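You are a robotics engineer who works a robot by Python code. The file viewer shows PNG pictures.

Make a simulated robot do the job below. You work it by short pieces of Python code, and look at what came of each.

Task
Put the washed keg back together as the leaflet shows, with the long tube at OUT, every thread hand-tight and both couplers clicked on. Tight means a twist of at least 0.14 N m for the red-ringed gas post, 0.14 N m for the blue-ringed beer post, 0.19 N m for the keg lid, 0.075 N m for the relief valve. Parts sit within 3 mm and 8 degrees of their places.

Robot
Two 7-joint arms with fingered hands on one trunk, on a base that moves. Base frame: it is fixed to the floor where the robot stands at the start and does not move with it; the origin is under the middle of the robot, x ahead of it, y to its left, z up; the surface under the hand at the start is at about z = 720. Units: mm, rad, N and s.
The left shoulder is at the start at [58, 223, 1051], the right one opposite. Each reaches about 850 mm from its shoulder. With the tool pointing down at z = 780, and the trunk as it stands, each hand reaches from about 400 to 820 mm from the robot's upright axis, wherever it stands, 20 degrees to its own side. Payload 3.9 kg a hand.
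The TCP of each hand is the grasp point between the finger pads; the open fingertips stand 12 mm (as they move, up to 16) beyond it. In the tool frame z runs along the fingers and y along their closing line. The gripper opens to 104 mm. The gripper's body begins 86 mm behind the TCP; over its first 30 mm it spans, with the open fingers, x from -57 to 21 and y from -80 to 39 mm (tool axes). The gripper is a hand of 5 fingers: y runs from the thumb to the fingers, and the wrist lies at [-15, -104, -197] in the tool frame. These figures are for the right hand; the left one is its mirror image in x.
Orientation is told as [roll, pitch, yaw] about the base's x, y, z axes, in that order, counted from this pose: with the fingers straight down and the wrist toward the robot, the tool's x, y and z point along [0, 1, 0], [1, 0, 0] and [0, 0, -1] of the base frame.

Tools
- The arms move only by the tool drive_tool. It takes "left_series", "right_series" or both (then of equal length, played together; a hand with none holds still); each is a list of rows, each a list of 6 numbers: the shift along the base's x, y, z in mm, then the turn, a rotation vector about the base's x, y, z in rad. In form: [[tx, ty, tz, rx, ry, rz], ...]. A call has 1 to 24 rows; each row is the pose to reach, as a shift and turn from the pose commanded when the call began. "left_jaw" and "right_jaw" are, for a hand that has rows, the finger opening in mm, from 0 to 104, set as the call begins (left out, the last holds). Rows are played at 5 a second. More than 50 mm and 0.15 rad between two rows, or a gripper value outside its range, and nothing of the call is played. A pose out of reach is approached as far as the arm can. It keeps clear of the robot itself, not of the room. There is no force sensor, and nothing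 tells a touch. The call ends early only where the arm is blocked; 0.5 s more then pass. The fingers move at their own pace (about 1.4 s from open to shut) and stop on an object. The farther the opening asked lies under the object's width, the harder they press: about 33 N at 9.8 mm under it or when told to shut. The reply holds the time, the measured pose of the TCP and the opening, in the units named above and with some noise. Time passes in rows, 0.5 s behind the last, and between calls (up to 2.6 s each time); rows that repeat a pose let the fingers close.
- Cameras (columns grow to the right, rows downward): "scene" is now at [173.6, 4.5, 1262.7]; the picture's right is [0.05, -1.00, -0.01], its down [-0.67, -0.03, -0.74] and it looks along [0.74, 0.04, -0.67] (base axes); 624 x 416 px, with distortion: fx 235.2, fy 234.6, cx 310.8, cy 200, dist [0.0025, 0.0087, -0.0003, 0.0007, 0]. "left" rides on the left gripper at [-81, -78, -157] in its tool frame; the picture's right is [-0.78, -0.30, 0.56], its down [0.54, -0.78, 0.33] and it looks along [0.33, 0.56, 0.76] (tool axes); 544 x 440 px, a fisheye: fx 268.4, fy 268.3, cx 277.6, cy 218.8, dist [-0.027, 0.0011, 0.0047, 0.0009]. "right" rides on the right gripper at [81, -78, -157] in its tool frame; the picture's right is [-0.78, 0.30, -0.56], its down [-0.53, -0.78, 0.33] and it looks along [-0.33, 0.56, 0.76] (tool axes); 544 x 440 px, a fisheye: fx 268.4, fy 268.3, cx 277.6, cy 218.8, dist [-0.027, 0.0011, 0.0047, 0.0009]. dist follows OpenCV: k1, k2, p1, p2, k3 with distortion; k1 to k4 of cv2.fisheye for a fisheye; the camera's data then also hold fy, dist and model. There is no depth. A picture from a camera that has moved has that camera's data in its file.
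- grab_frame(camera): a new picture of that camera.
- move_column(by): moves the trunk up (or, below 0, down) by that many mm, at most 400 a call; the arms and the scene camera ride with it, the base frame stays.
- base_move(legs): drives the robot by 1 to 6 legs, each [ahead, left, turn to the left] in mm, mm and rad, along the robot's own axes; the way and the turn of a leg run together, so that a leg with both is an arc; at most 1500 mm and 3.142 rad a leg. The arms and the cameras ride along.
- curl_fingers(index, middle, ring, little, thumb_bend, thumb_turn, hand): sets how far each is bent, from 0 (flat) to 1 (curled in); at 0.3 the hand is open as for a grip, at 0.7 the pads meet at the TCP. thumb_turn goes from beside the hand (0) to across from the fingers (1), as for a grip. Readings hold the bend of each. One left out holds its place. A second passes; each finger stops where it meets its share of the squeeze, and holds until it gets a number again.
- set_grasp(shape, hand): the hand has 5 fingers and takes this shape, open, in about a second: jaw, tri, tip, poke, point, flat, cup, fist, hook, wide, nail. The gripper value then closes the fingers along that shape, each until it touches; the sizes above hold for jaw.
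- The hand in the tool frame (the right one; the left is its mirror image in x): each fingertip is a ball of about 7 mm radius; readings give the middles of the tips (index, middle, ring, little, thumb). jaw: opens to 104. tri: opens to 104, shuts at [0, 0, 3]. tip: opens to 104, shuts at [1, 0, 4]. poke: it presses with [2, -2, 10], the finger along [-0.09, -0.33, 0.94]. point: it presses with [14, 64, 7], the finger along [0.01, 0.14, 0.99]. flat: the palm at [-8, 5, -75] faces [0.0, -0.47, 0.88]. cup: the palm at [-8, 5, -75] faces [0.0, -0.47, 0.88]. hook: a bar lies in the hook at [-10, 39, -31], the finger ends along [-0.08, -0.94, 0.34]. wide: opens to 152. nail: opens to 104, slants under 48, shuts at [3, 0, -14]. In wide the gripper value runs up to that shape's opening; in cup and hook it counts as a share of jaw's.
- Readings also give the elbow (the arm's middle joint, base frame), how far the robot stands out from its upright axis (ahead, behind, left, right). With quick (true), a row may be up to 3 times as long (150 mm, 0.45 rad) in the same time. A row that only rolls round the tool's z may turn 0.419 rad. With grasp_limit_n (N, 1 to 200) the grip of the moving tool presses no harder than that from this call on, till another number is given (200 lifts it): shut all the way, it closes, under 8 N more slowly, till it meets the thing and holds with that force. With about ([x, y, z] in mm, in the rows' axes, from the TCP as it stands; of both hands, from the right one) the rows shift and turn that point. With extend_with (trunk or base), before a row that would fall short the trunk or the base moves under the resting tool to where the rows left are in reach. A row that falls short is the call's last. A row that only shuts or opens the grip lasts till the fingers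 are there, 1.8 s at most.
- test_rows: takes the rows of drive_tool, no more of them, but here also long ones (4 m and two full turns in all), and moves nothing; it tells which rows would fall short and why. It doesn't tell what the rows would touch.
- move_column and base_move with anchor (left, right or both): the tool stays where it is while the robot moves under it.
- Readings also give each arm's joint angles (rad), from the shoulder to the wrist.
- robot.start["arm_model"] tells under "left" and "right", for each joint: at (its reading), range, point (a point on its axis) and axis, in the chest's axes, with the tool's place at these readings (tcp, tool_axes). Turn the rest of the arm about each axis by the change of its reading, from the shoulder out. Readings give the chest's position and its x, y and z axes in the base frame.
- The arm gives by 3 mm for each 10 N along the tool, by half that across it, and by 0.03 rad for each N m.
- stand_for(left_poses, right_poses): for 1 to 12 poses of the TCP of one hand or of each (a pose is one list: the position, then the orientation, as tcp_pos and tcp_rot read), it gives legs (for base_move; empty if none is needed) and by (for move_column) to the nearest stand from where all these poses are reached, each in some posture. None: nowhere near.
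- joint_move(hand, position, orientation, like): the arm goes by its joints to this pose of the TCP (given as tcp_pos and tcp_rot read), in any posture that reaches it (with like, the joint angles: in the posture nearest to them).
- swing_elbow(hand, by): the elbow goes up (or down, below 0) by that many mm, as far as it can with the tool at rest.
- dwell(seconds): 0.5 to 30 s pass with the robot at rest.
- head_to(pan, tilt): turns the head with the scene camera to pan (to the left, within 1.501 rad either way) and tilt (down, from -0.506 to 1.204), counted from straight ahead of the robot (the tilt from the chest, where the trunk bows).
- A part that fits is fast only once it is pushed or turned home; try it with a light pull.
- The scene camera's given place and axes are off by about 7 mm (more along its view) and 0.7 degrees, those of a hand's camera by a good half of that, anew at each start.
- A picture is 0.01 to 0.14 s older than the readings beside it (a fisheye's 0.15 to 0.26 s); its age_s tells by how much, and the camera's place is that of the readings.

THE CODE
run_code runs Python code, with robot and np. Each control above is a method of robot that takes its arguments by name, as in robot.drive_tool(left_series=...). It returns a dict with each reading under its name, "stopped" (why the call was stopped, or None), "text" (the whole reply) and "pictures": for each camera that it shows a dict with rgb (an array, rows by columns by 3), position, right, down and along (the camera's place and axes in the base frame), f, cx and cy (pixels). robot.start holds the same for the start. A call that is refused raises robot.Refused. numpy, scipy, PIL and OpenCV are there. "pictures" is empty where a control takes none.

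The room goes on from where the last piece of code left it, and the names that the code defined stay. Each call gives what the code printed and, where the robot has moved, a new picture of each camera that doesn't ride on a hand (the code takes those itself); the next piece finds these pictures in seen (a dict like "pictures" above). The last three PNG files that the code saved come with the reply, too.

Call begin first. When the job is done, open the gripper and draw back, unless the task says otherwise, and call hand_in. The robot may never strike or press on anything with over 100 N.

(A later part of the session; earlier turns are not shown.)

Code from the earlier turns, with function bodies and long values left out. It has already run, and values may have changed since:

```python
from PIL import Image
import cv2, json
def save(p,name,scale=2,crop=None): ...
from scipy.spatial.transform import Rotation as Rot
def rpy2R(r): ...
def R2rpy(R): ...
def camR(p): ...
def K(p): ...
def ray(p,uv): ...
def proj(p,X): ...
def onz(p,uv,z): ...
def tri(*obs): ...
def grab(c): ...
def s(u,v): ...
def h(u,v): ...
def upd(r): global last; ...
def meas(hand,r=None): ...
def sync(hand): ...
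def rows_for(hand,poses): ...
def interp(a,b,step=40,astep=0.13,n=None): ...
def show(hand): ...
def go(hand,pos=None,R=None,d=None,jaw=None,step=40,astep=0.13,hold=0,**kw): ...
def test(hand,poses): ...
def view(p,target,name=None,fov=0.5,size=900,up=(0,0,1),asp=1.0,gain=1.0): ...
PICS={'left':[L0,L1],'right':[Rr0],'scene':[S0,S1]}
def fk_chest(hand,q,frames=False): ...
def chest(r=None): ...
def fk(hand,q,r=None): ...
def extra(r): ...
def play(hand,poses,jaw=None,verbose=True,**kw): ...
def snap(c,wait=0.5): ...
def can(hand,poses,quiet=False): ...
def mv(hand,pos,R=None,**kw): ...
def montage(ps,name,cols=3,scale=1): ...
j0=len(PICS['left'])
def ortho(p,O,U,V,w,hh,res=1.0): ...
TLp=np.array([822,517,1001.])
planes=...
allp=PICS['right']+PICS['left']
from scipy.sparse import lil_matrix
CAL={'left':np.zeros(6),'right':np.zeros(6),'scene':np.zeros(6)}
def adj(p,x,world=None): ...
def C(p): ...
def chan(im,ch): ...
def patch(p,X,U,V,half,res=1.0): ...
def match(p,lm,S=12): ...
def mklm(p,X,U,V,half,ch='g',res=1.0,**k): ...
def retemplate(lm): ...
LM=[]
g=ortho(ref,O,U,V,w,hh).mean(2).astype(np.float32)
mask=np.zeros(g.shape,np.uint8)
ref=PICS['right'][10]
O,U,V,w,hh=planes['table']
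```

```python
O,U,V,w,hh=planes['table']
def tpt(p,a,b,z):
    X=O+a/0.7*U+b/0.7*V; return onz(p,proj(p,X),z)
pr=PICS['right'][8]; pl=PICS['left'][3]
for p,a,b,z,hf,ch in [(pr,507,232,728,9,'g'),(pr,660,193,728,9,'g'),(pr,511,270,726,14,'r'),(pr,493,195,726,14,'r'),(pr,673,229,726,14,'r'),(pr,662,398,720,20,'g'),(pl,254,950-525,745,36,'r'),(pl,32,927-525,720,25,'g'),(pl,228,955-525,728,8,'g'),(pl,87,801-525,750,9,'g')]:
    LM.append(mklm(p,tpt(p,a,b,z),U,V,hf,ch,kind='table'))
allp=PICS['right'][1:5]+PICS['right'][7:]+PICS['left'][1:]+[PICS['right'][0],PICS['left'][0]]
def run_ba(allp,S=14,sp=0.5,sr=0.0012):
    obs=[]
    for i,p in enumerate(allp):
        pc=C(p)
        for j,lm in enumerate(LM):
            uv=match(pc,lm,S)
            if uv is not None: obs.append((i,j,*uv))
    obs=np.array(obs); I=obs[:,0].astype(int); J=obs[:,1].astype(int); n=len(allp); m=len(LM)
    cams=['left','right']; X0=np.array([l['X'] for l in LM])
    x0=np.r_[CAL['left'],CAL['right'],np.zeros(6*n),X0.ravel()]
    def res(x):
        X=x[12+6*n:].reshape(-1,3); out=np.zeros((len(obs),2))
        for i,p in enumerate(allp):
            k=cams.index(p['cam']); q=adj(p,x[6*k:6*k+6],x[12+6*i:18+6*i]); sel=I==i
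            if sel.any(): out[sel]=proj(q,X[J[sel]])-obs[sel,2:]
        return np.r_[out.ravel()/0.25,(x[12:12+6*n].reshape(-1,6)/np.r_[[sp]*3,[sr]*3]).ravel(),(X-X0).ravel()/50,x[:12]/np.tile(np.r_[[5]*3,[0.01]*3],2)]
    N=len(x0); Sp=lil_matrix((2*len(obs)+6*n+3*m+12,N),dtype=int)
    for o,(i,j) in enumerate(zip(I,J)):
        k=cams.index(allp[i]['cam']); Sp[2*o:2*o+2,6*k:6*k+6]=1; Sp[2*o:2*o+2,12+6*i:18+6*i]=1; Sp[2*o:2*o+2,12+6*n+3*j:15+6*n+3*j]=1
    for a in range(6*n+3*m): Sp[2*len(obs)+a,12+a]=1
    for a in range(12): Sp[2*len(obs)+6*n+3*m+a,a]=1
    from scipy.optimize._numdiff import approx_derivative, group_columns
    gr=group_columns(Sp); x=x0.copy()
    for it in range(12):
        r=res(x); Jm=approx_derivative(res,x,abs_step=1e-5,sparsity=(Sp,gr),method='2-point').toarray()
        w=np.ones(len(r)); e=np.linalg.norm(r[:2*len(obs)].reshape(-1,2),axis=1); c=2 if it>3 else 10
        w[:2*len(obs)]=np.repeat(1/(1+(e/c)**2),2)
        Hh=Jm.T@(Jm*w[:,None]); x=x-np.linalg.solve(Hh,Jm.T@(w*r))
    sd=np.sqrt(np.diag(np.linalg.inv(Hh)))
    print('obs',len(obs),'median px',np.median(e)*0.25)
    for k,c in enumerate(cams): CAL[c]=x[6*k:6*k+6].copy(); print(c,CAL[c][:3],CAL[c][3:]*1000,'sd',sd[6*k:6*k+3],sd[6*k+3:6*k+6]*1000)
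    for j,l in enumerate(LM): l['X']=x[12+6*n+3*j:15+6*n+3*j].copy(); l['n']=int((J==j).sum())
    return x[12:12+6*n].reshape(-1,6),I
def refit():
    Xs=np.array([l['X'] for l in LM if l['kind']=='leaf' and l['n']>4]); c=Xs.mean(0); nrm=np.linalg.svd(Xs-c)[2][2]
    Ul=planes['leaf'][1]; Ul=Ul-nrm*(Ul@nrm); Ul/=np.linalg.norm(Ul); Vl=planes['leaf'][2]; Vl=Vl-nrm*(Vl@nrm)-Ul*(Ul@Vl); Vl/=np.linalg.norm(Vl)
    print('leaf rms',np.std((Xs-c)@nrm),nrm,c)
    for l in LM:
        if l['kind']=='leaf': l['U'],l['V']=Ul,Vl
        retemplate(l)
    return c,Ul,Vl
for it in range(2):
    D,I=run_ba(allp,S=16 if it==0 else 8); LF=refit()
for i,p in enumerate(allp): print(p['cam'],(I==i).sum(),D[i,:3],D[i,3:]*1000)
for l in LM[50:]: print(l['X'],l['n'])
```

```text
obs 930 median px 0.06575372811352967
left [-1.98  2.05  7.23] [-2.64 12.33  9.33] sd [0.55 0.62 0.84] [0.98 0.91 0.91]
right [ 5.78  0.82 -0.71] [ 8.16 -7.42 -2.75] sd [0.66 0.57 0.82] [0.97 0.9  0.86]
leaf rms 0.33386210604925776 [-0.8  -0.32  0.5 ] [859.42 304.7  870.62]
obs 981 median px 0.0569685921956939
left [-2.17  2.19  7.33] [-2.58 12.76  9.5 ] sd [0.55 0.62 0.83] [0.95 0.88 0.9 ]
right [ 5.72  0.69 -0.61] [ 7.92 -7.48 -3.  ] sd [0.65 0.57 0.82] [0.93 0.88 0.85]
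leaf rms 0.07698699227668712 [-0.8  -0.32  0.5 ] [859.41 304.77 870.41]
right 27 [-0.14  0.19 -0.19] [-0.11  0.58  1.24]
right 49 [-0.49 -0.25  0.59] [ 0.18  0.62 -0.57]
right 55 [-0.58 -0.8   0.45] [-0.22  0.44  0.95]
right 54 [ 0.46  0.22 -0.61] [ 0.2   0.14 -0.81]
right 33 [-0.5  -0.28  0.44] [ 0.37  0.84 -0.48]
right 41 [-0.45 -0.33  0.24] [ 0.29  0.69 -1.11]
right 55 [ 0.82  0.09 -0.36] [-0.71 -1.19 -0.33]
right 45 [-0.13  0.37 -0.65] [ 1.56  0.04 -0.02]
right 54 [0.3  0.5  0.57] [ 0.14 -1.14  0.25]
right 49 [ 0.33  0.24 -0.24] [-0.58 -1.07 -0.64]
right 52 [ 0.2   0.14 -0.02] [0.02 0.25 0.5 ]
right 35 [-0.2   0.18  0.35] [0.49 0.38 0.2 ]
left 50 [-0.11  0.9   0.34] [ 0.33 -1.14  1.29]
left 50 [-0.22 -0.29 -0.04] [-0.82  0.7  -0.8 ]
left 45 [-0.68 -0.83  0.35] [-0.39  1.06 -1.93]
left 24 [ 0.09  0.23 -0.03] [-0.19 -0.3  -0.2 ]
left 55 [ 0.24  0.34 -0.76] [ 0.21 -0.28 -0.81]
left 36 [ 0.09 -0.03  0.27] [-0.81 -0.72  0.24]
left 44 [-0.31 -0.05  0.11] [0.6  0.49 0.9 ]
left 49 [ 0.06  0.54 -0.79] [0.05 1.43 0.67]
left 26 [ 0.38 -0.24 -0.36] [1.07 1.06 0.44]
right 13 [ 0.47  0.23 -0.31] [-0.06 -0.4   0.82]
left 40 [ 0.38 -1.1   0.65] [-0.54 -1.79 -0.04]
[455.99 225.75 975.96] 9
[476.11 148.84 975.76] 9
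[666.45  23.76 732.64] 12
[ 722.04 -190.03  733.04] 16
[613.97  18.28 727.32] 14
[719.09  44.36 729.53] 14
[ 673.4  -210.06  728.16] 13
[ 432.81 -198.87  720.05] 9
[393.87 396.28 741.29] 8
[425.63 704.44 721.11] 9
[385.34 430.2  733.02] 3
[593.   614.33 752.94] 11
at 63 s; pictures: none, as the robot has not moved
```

```python
LM=[l for l in LM if l['n']>=5]
def loc(p,S=6,sp=0.7,sr=0.0015,verbose=False,lms=None):
    if p.get('loc'): return p
    pc=C(p); ob=[(l['X'],match(pc,l,S)) for l in (lms or LM)]; ob=[o for o in ob if o[1] is not None]
    if len(ob)<2:
        if verbose: print('loc: few',len(ob))
        return dict(pc,loc=True,nlm=0)
    X=np.array([o[0] for o in ob]); uv=np.array([o[1] for o in ob])
    f=lambda x: np.r_[(proj(adj(pc,np.zeros(6),x),X)-uv).ravel()/0.15,x/np.r_[[sp]*3,[sr]*3]]
    x=np.zeros(6)
    for c in (20,5,2,2,2):
        r=f(x); Jm=np.array([(f(x+d)-r)/1e-5 for d in np.eye(6)*1e-5]).T
        e=np.linalg.norm(r[:-6].reshape(-1,2),axis=1); w=np.r_[np.repeat(1/(1+(e/c)**2),2),np.ones(6)]
        x=x-np.linalg.solve(Jm.T@(Jm*w[:,None]),Jm.T@(w*r))
    if verbose: print('loc',p['cam'],len(ob),x[:3],x[3:]*1000,'med px',round(np.median(e)*.15,3))
    return dict(adj(pc,np.zeros(6),x),loc=True,nlm=len(ob),dx=x)
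RP=[loc(p) for p in PICS['right']]; LP=[loc(p) for p in PICS['left']]
EY=np.array([0,-1.,0]); EX=np.array([-1.,0,0])
def tops(ps,X,half,name=None,px=300,rings=(),cols=5):
    ims=[]
    for p in ps:
        res=2*half/px; im=patch(p,np.array(X,float),EY,EX,half,res)[:px,:px].copy(); im=np.clip(im*1.3,0,255).astype(np.uint8); c=int(half/res)
        for r in rings: cv2.circle(im,(c,c),int(round(r/res)),(0,255,0),1,cv2.LINE_AA)
        cv2.drawMarker(im,(c,c),(255,255,0),cv2.MARKER_CROSS,8,1); ims.append(im)
    if name: montage(ims,name,cols)
    return ims
kp=[RP[10],RP[11],RP[12],RP[13],LP[5],LP[6],LP[7],LP[8],LP[9],RP[14]]
tops(kp,[472,262,993],25,'a.png');tops(kp,[513,135,993],25,'b.png');tops(kp,[558,208,993],50,'c.png')
```

```text
at 63 s; pictures: a.png, b.png, c.png
```

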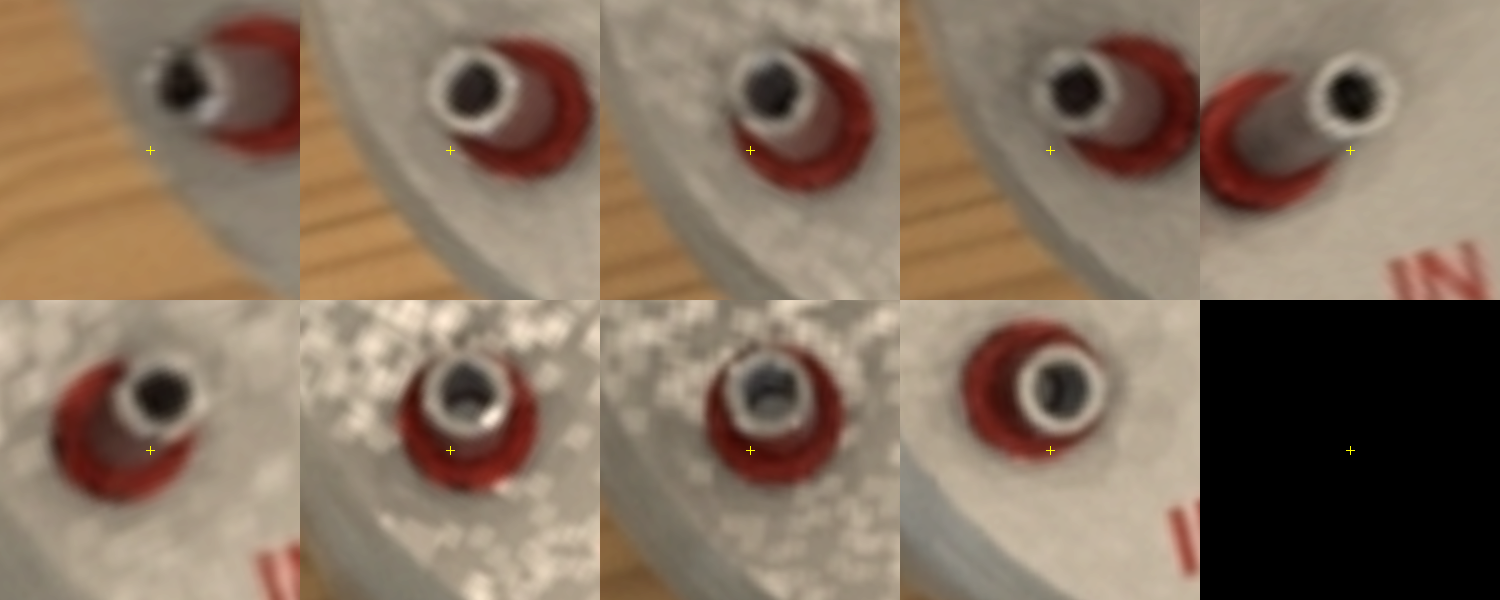

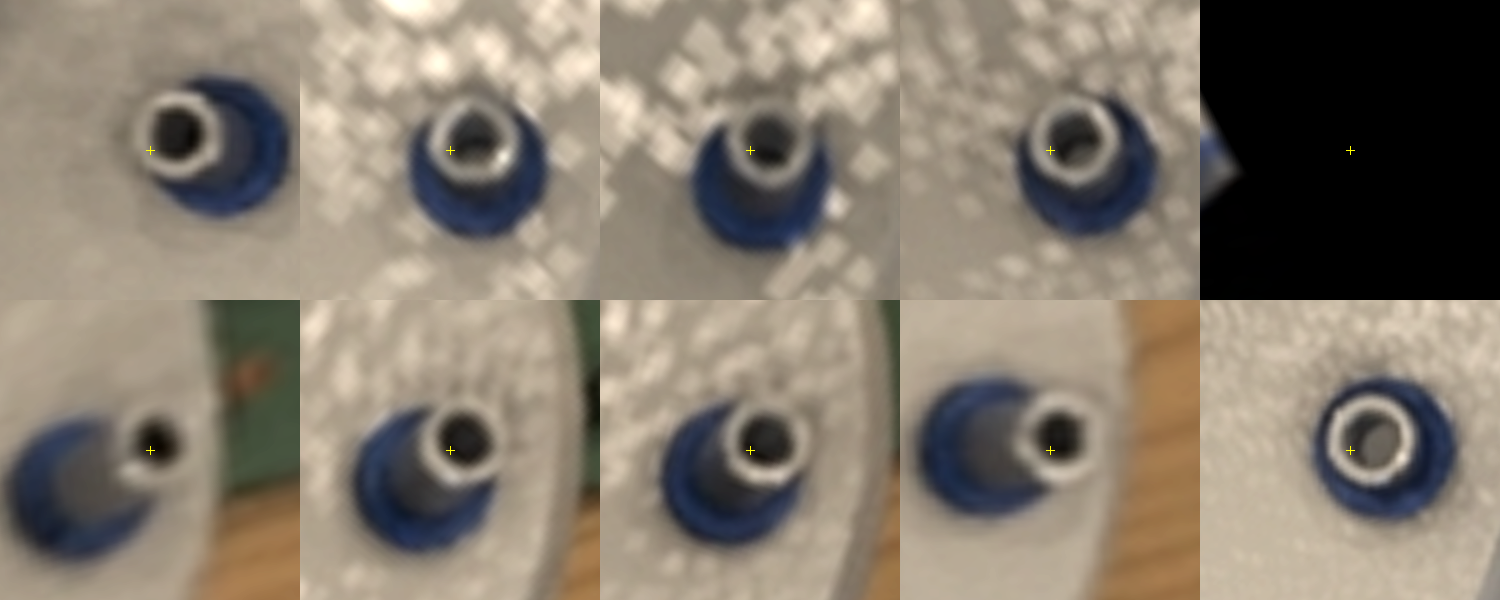

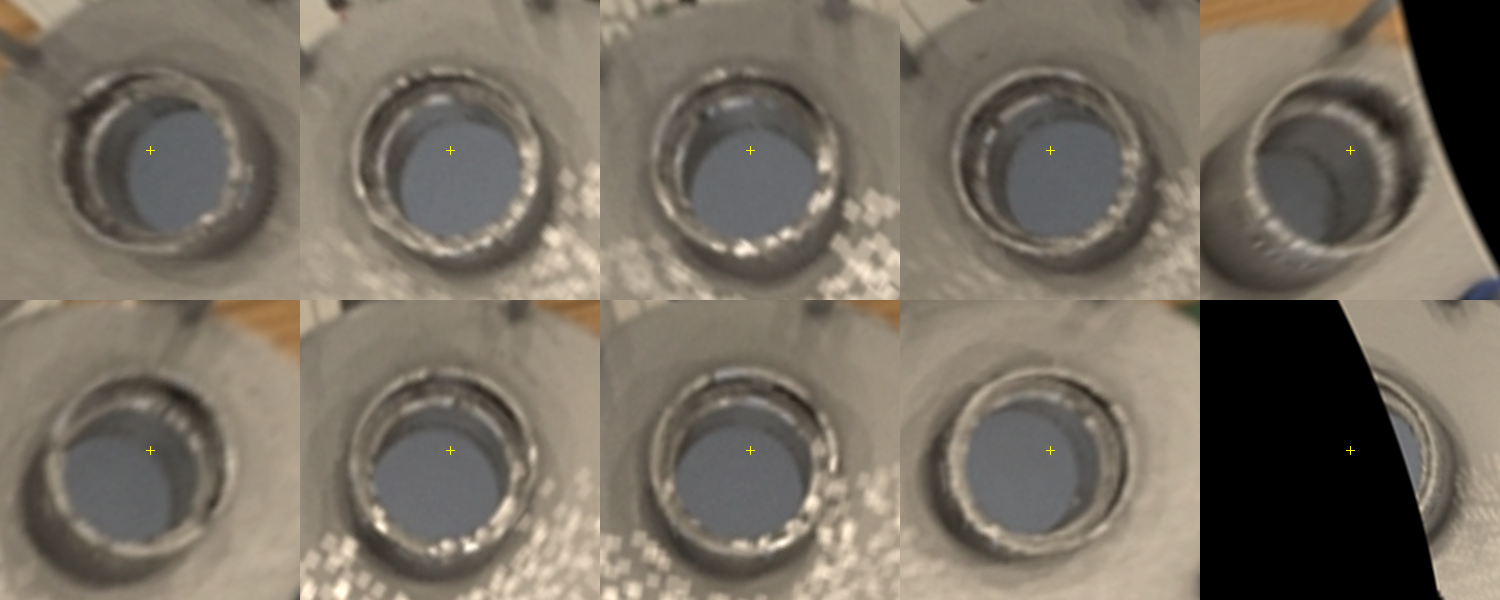

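```python
from scipy.optimize import minimize
from scipy.ndimage import map_coordinates
def samp(p,X,ch='g'):
    key='_c'+ch
    if key not in p:
        from scipy.ndimage import spline_filter
        p[key]=spline_filter(cv2.GaussianBlur(chan(p['rgb'],ch),(0,0),0.5),3)
    uv=proj(p,X); return map_coordinates(p[key],[uv[:,1],uv[:,0]],order=3,prefilter=False,mode='nearest')
def circfit(ps,X0,edges,ch='g',dl=0.7,fixz=False,cap=25,init=1.5):
    # edges: list of (radius, sign) sign=+1 brighter outside
    a=np.linspace(0,2*np.pi,48,endpoint=False); D=np.c_[np.cos(a),np.sin(a),0*a]; X0=np.array(X0,float)
    def f(x):
        X=x[:3].copy()
        if fixz: X[2]=X0[2]
        t=0
        for p in ps:
            for (r0,sg),r in zip(edges,x[3:]):
                g=samp(p,X+D*(r+dl),ch)-samp(p,X+D*(r-dl),ch); g=g*sg if sg else abs(g); t+=np.tanh(g/cap).mean()
        return -t/len(ps)/len(edges)
    x0=np.r_[X0,[e[0] for e in edges]]
    o=minimize(f,x0,method='Nelder-Mead',options=dict(initial_simplex=np.vstack([x0,x0+np.diag(np.r_[[init]*3,[0.5]*len(edges)])]),xatol=0.02,fatol=1e-5,maxiter=800))
    if fixz: o.x[2]=X0[2]
    print('circ',o.x,'score',round(-o.fun,3)); return o.x[:3]
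IN=circfit(kp[:9],[481.5,259.3,994.5],[(4.7,1)],cap=60)
OUT=circfit([p for i,p in enumerate(kp) if i!=4],[515,132,994.5],[(4.7,1)],cap=60)
NECK=circfit(kp[:9],[554,209,994.5],[(31.5,-1),(28.5,1)])
print(np.linalg.norm(IN-OUT),np.arctan2(*(IN-OUT)[[0,1]]))
tops(kp,IN,15,'a.png',rings=(4.7,7.5));tops(kp,OUT,15,'b.png',rings=(4.7,7.5));tops(kp,NECK,40,'c.png',rings=(31.5,28.5))
```

```text
circ [482.29 259.08 990.87   4.4 ] score 0.562
circ [515.48 131.49 990.97   4.46] score 0.597
circ [555.17 210.09 992.11  31.52  28.57] score 0.492
131.83557400752156 -0.25447491176242665
at 63 s; pictures: a.png, b.png, c.png
```

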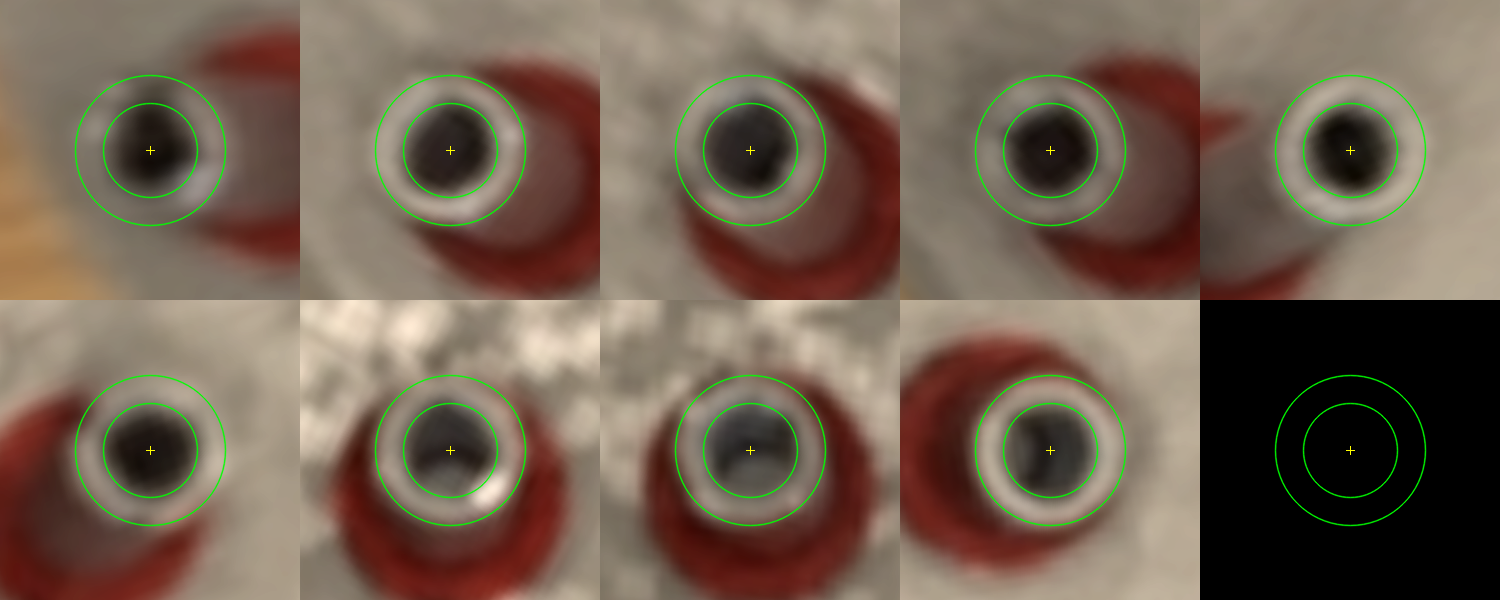

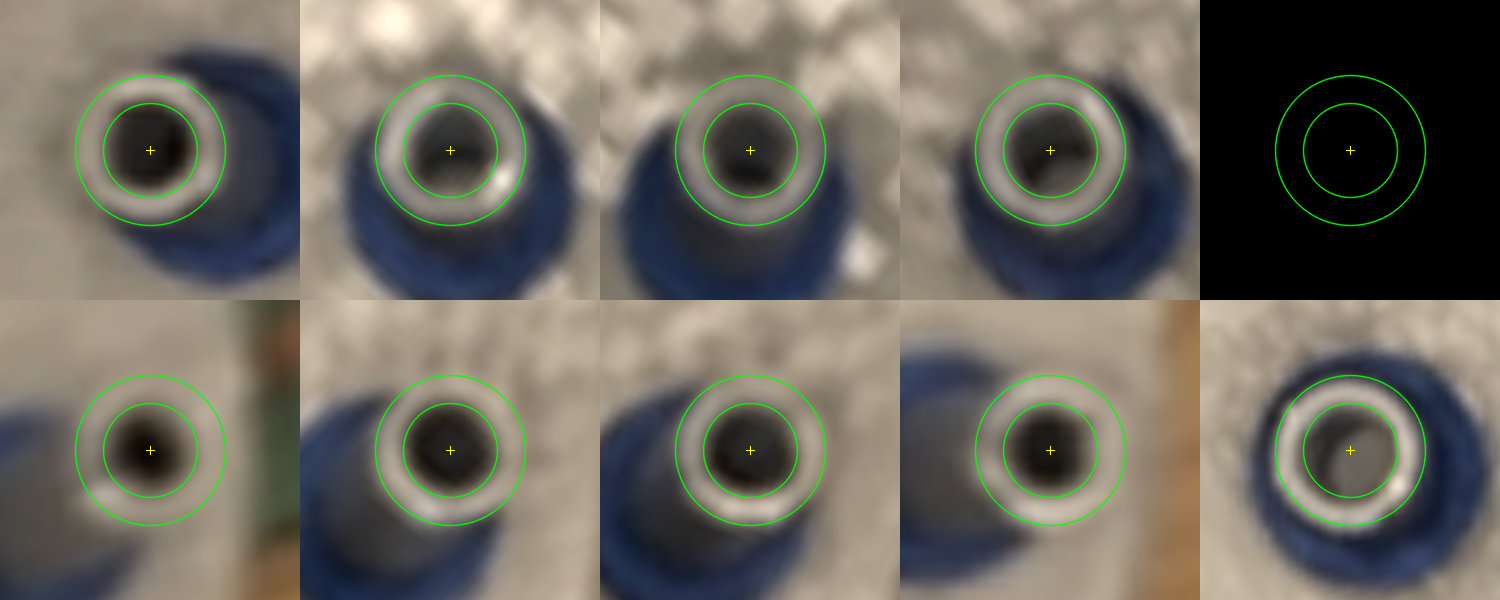

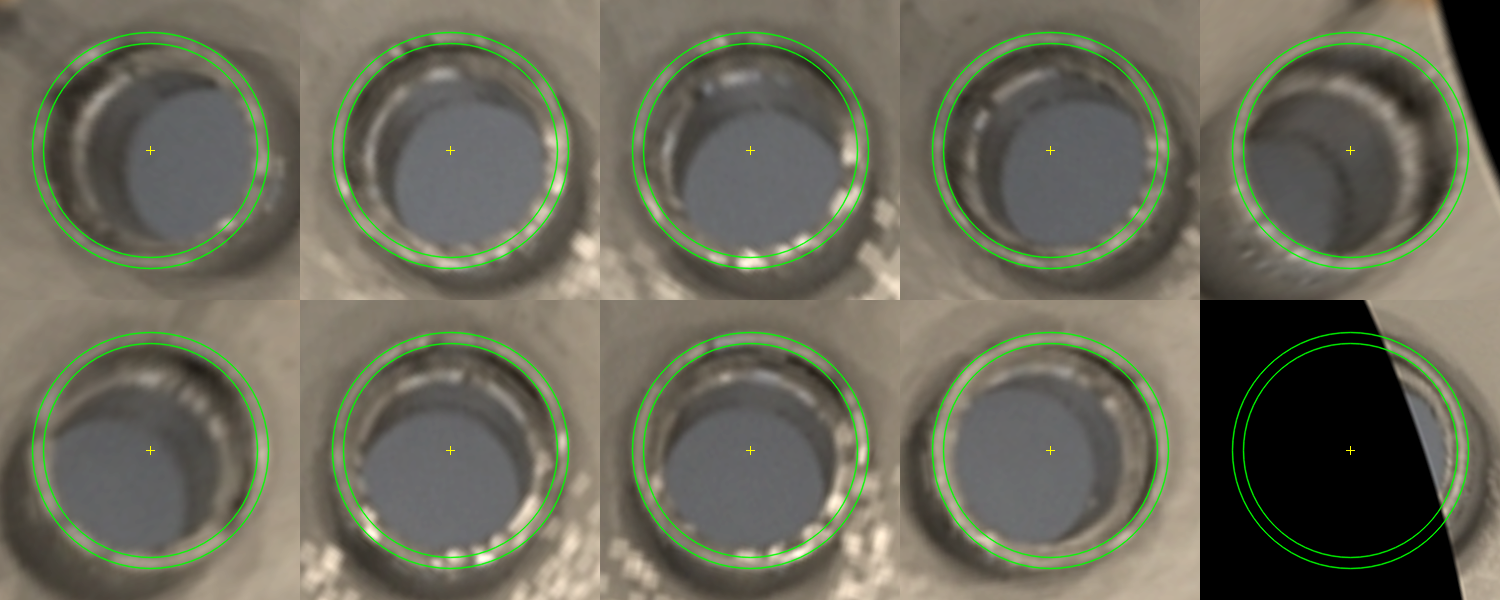

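```python
def shot(c,wait=0.8,**k): return loc(snap(c,wait),**k)
mv('left',[480,450,1090],[0,0,-0.3])
mv('right',[600,-80,1000],[0,0,0])
mv('right',[650,-60,830],[0,0,0]); A1=shot('right',verbose=True)
mv('right',[620,-80,810],[0,-0.5,0.0]); A2=shot('right',verbose=True)
save(A1,'a.png',2); save(A2,'b.png',2)
view(A2,[690,-70,760],'c.png',fov=0.9,size=1400,asp=0.6,gain=1.3);
```

```text
left t=65.0 pos [ 479.1  451.5 1092.1] rpy [0.0, 0.0, -0.298] err [-0.9  1.5  2.1] rerr [-0.0, 0.0, 0.002] gap 103.7 q [ 1.92  1.29 -1.02  1.52  1.62 -1.66 -0.04]
right t=66.5 pos [600.3 -78.1 999.3] rpy [-0.003, 0.001, -0.003] err [ 0.3  1.9 -0.7] rerr [-0.003, 0.001, -0.003] gap 103.7 q [ 2.18  0.46 -1.76  1.55  1.39 -1.29  1.14]
right t=68.2 pos [650.7 -59.6 829.1] rpy [-0.001, -0.001, -0.001] err [ 0.7  0.4 -0.9] rerr [-0.001, -0.001, -0.001] gap 103.7 q [ 1.87  0.34 -1.88  1.38  1.12 -1.05  1.25]
loc right 12 [-0.69 -1.   -0.12] [-0.42  0.59 -0.07] med px 0.082
right t=70.2 pos [620.3 -79.  808.8] rpy [0.002, -0.504, 0.004] err [ 0.3  1.  -1.2] rerr [0.002, -0.004, 0.005] gap 103.7 q [ 1.76  0.49 -2.01  1.83  0.23 -1.21  1.89]
loc right 24 [0.42 0.46 0.79] [ 0.07 -0.4   1.17] med px 0.075
at 71 s; pictures: scene, a.png, b.png, c.png
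```

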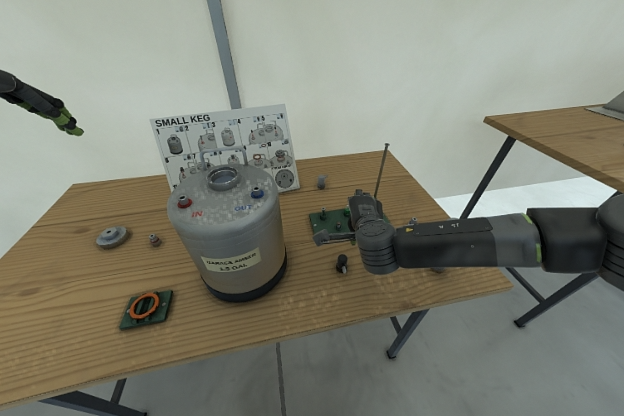

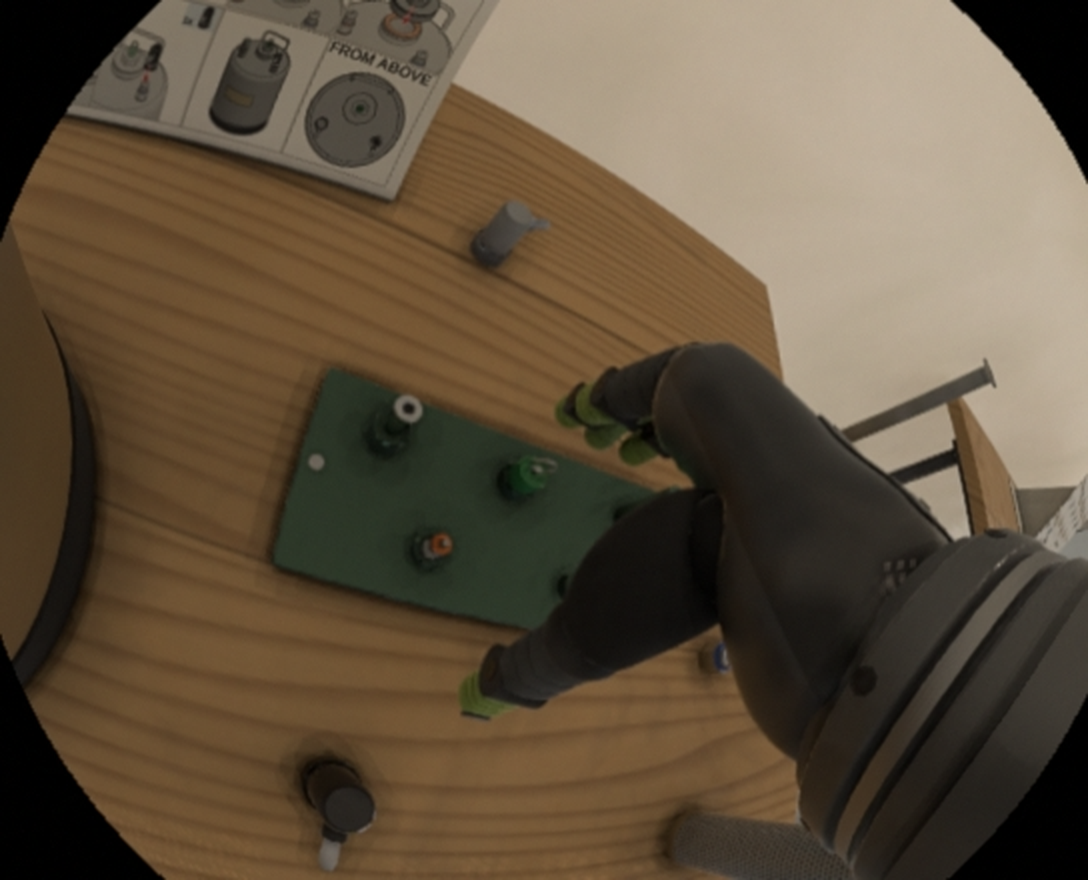

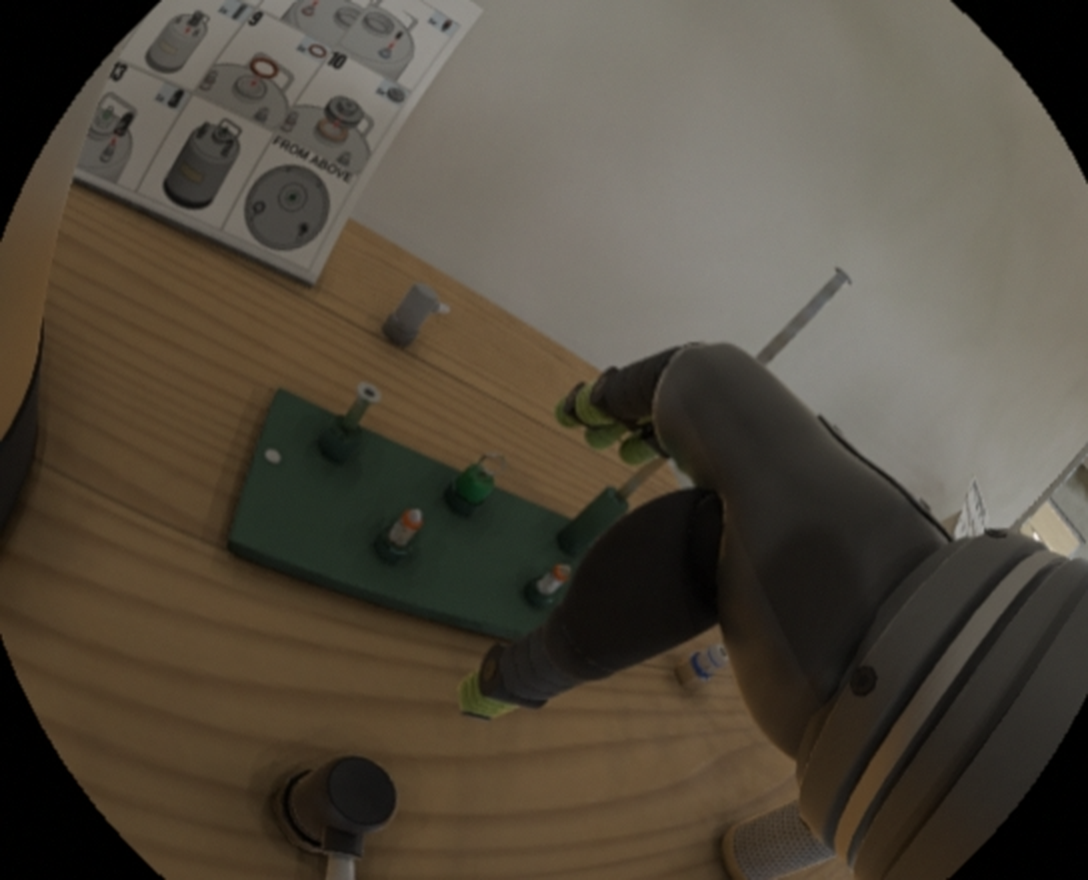

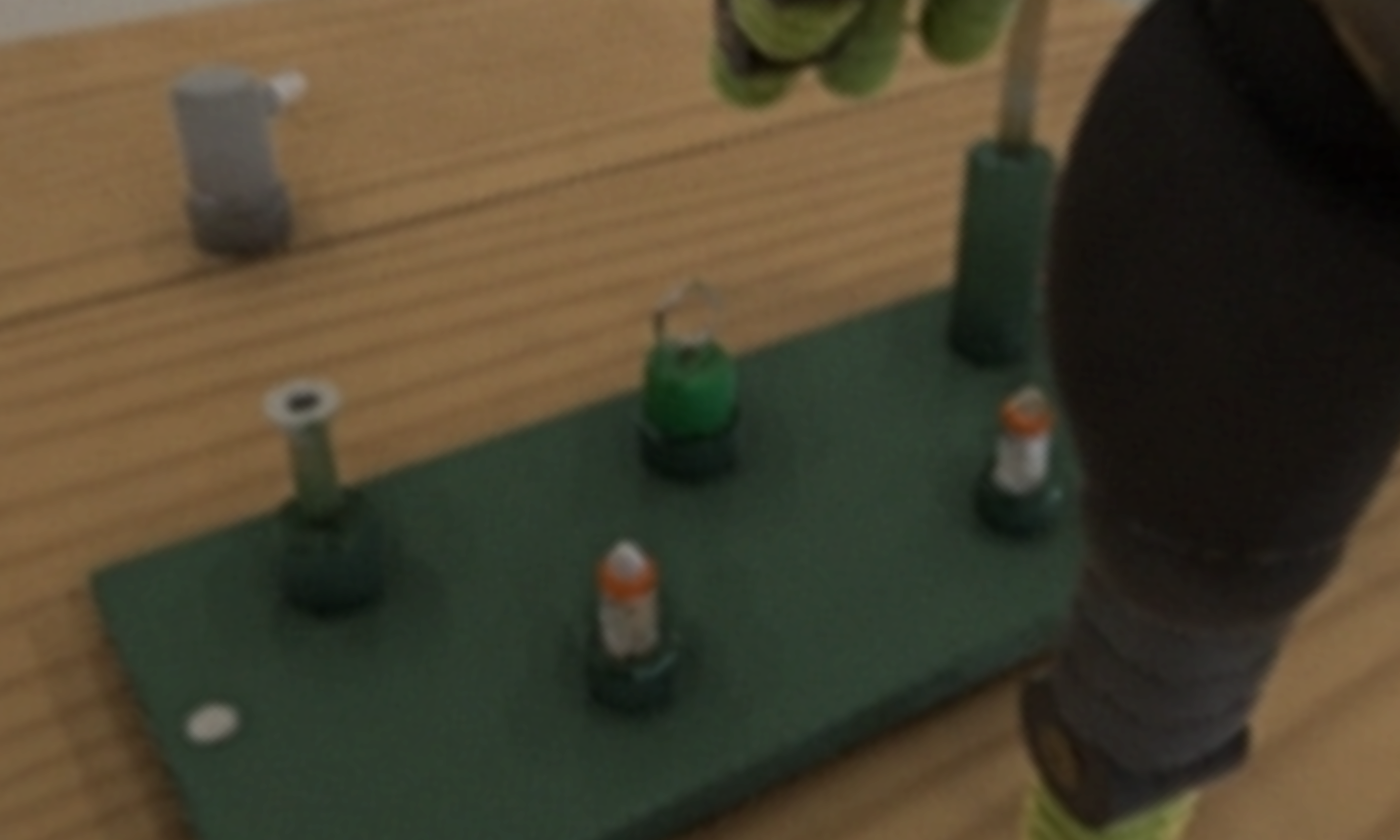

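```python
X,e=tri((A1,h(408,408)),(A2,h(367,394)),(RP[4],h(316,668)));print(X,e)
STUBE=circfit([A1,A2,RP[4],RP[2],RP[9],RP[8]],X,[(6.5,-1),(2.6,1)],cap=60)
def sides(ps,X,hw,z0,z1,name=None,sc=8,cols=6,gain=1.4,lines=(),tick=5):
    ims=[]
    for p in ps:
        d=np.array(X,float)-p['position']; d[2]=0; d/=np.linalg.norm(d); Uu=np.array([d[1],-d[0],0]); Vv=np.array([0,0,-1.])
        im=ortho(p,np.array([X[0],X[1],z1])-hw*Uu,Uu,Vv,2*hw+1e-6,z1-z0+1e-6,1/sc); im=np.clip(im*gain,0,255).astype(np.uint8).copy()
        for z in range(int(np.ceil(z0/tick)*tick),int(z1)+1,tick):
            y=int((z1-z)*sc); cv2.line(im,(0,y),(10,y),(255,255,0),1)
            if z%(2*tick)==0: cv2.putText(im,str(z),(12,y+4),cv2.FONT_HERSHEY_SIMPLEX,0.4,(255,255,0),1)
        for a in range(-int(hw/tick)*tick,int(hw)+1,tick): x=int((a+hw)*sc); cv2.line(im,(x,0),(x,14 if a==0 else 7),(255,255,0),1)
        for a in lines:
            x=int(round((a+hw)*sc))
            im[::6,x]=(0,255,255)
        ims.append(im)
    if name: montage(ims,name,cols)
    return ims
P1,e=tri((A1,h(441,545)),(A2,h(412,519)),(RP[4],h(304,748)));print(P1,e)
P2,e=tri((A2,h(562,573)),(RP[4],h(394,817)),(RP[0],h(362,325)));print(P2,e)
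PRV,e=tri((A1,h(531,471)),(A2,h(480,478)),(RP[4],h(386,737)));print(PRV,e)
ims=sides([A2,A1],STUBE,16,725,790,sc=9)+sides([A2,A1],P1,16,725,790,sc=9)+sides([A2,A1],PRV,16,725,790,sc=9)
montage(ims,'a.png',6)
c,Ul,Vl=LF
ims=[np.clip(ortho(p,c+30*Ul+30*Vl,Ul,Vl,180,110,0.125)*1.3,0,255).astype(np.uint8) for p in (A1,)]
montage(ims,'b.png',1)
```

```text
[700.09   0.51 770.37] [0.23, 0.19, 0.14]
circ [698.76   0.5  772.77   6.85   2.58] score 0.396
[656.08 -46.22 755.91] [0.35, 0.26, 0.6]
[ 678.2  -132.8   755.55] [0.69, 0.91, 0.5]
[718.98 -76.43 753.25] [0.9, 0.46, 0.52]
at 71 s; pictures: a.png, b.png
```

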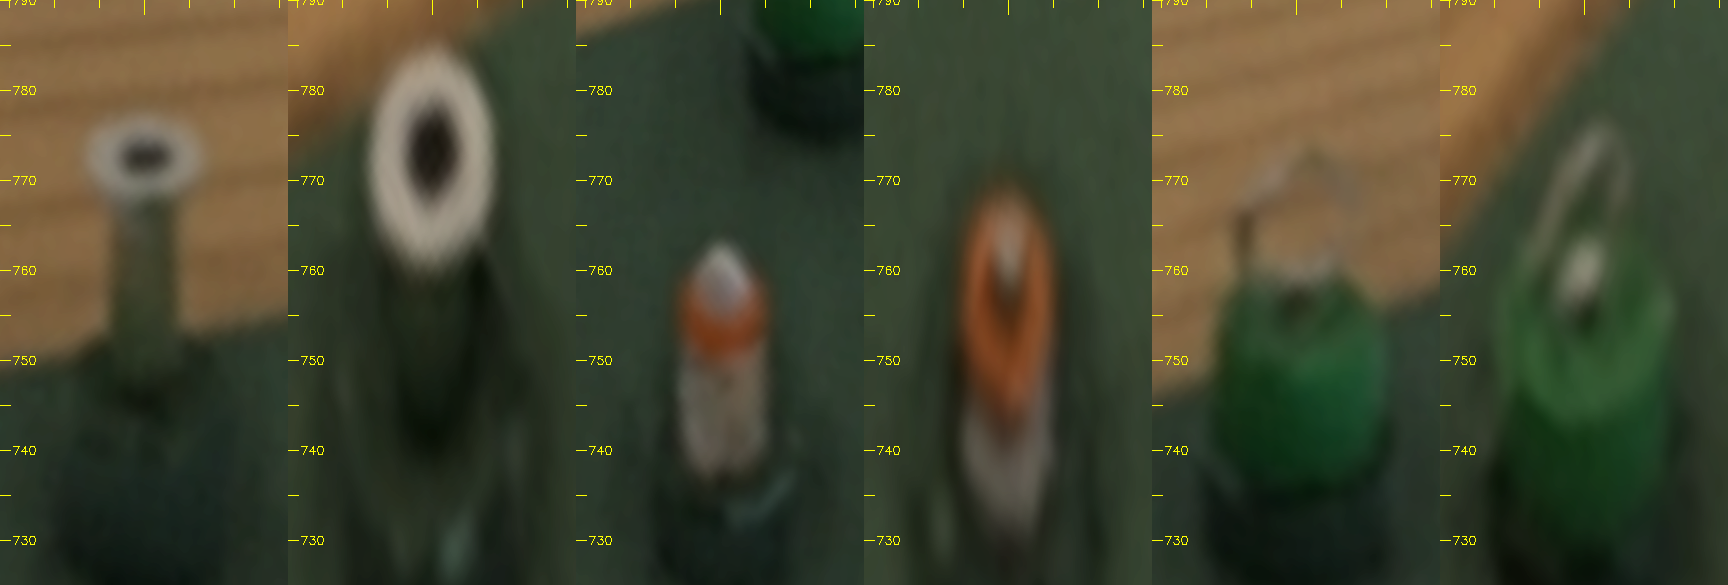

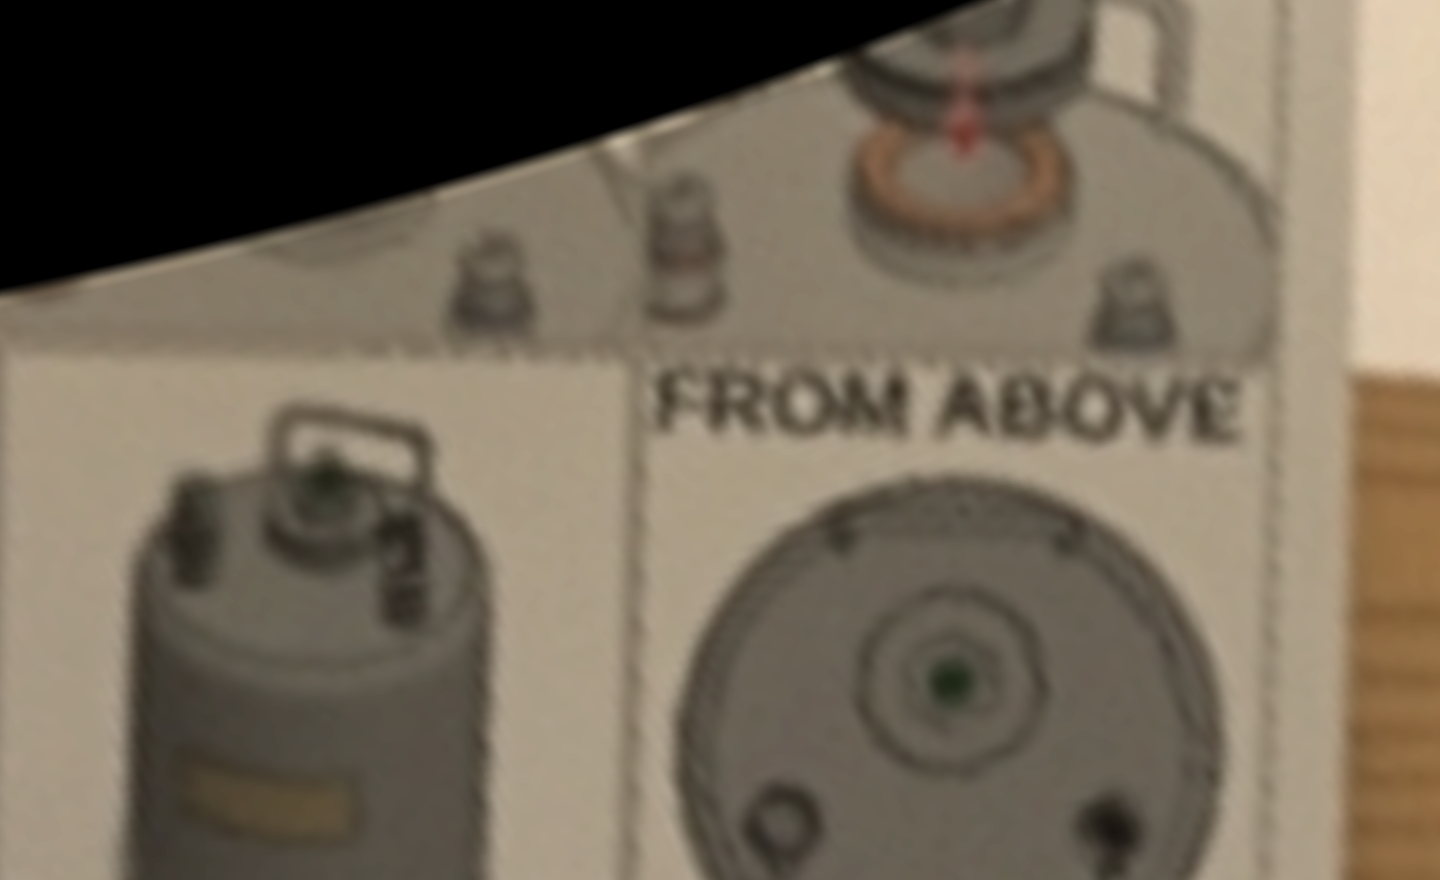

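```python
c,Ul,Vl=LF
O=c-200*Ul-135*Vl
def merged(ps,O,U,V,w,hh,res):
    ims=np.array([ortho(p,O,U,V,w,hh,res).astype(np.float32) for p in ps])
    out=[]
    for im in ims:
        g=im.mean(2); out.append(im/np.percentile(g[g>20],85)*215 if (g>20).any() else im)
    ims=np.array(out); med=np.median(ims,0)
    e=np.array([cv2.GaussianBlur(abs(im-med).mean(2),(0,0),12) for im in ims]); w=np.exp(-(e/12)**2)[...,None]+1e-6
    m=(ims*w).sum(0)/w.sum(0); b=cv2.GaussianBlur(m,(0,0),1.5/res); return np.clip(m+1.5*(m-b),0,255).astype(np.uint8)
Image.fromarray(merged([RP[3],RP[4],RP[9],LP[1],LP[2],LP[5]],O,Ul,Vl,420,310,0.25)).save('a.png')
Image.fromarray(merged([A1,A2],c+30*Ul+65*Vl,Ul,Vl,180,110,0.15)).save('b.png')
```

```text
at 71 s; pictures: a.png, b.png
```

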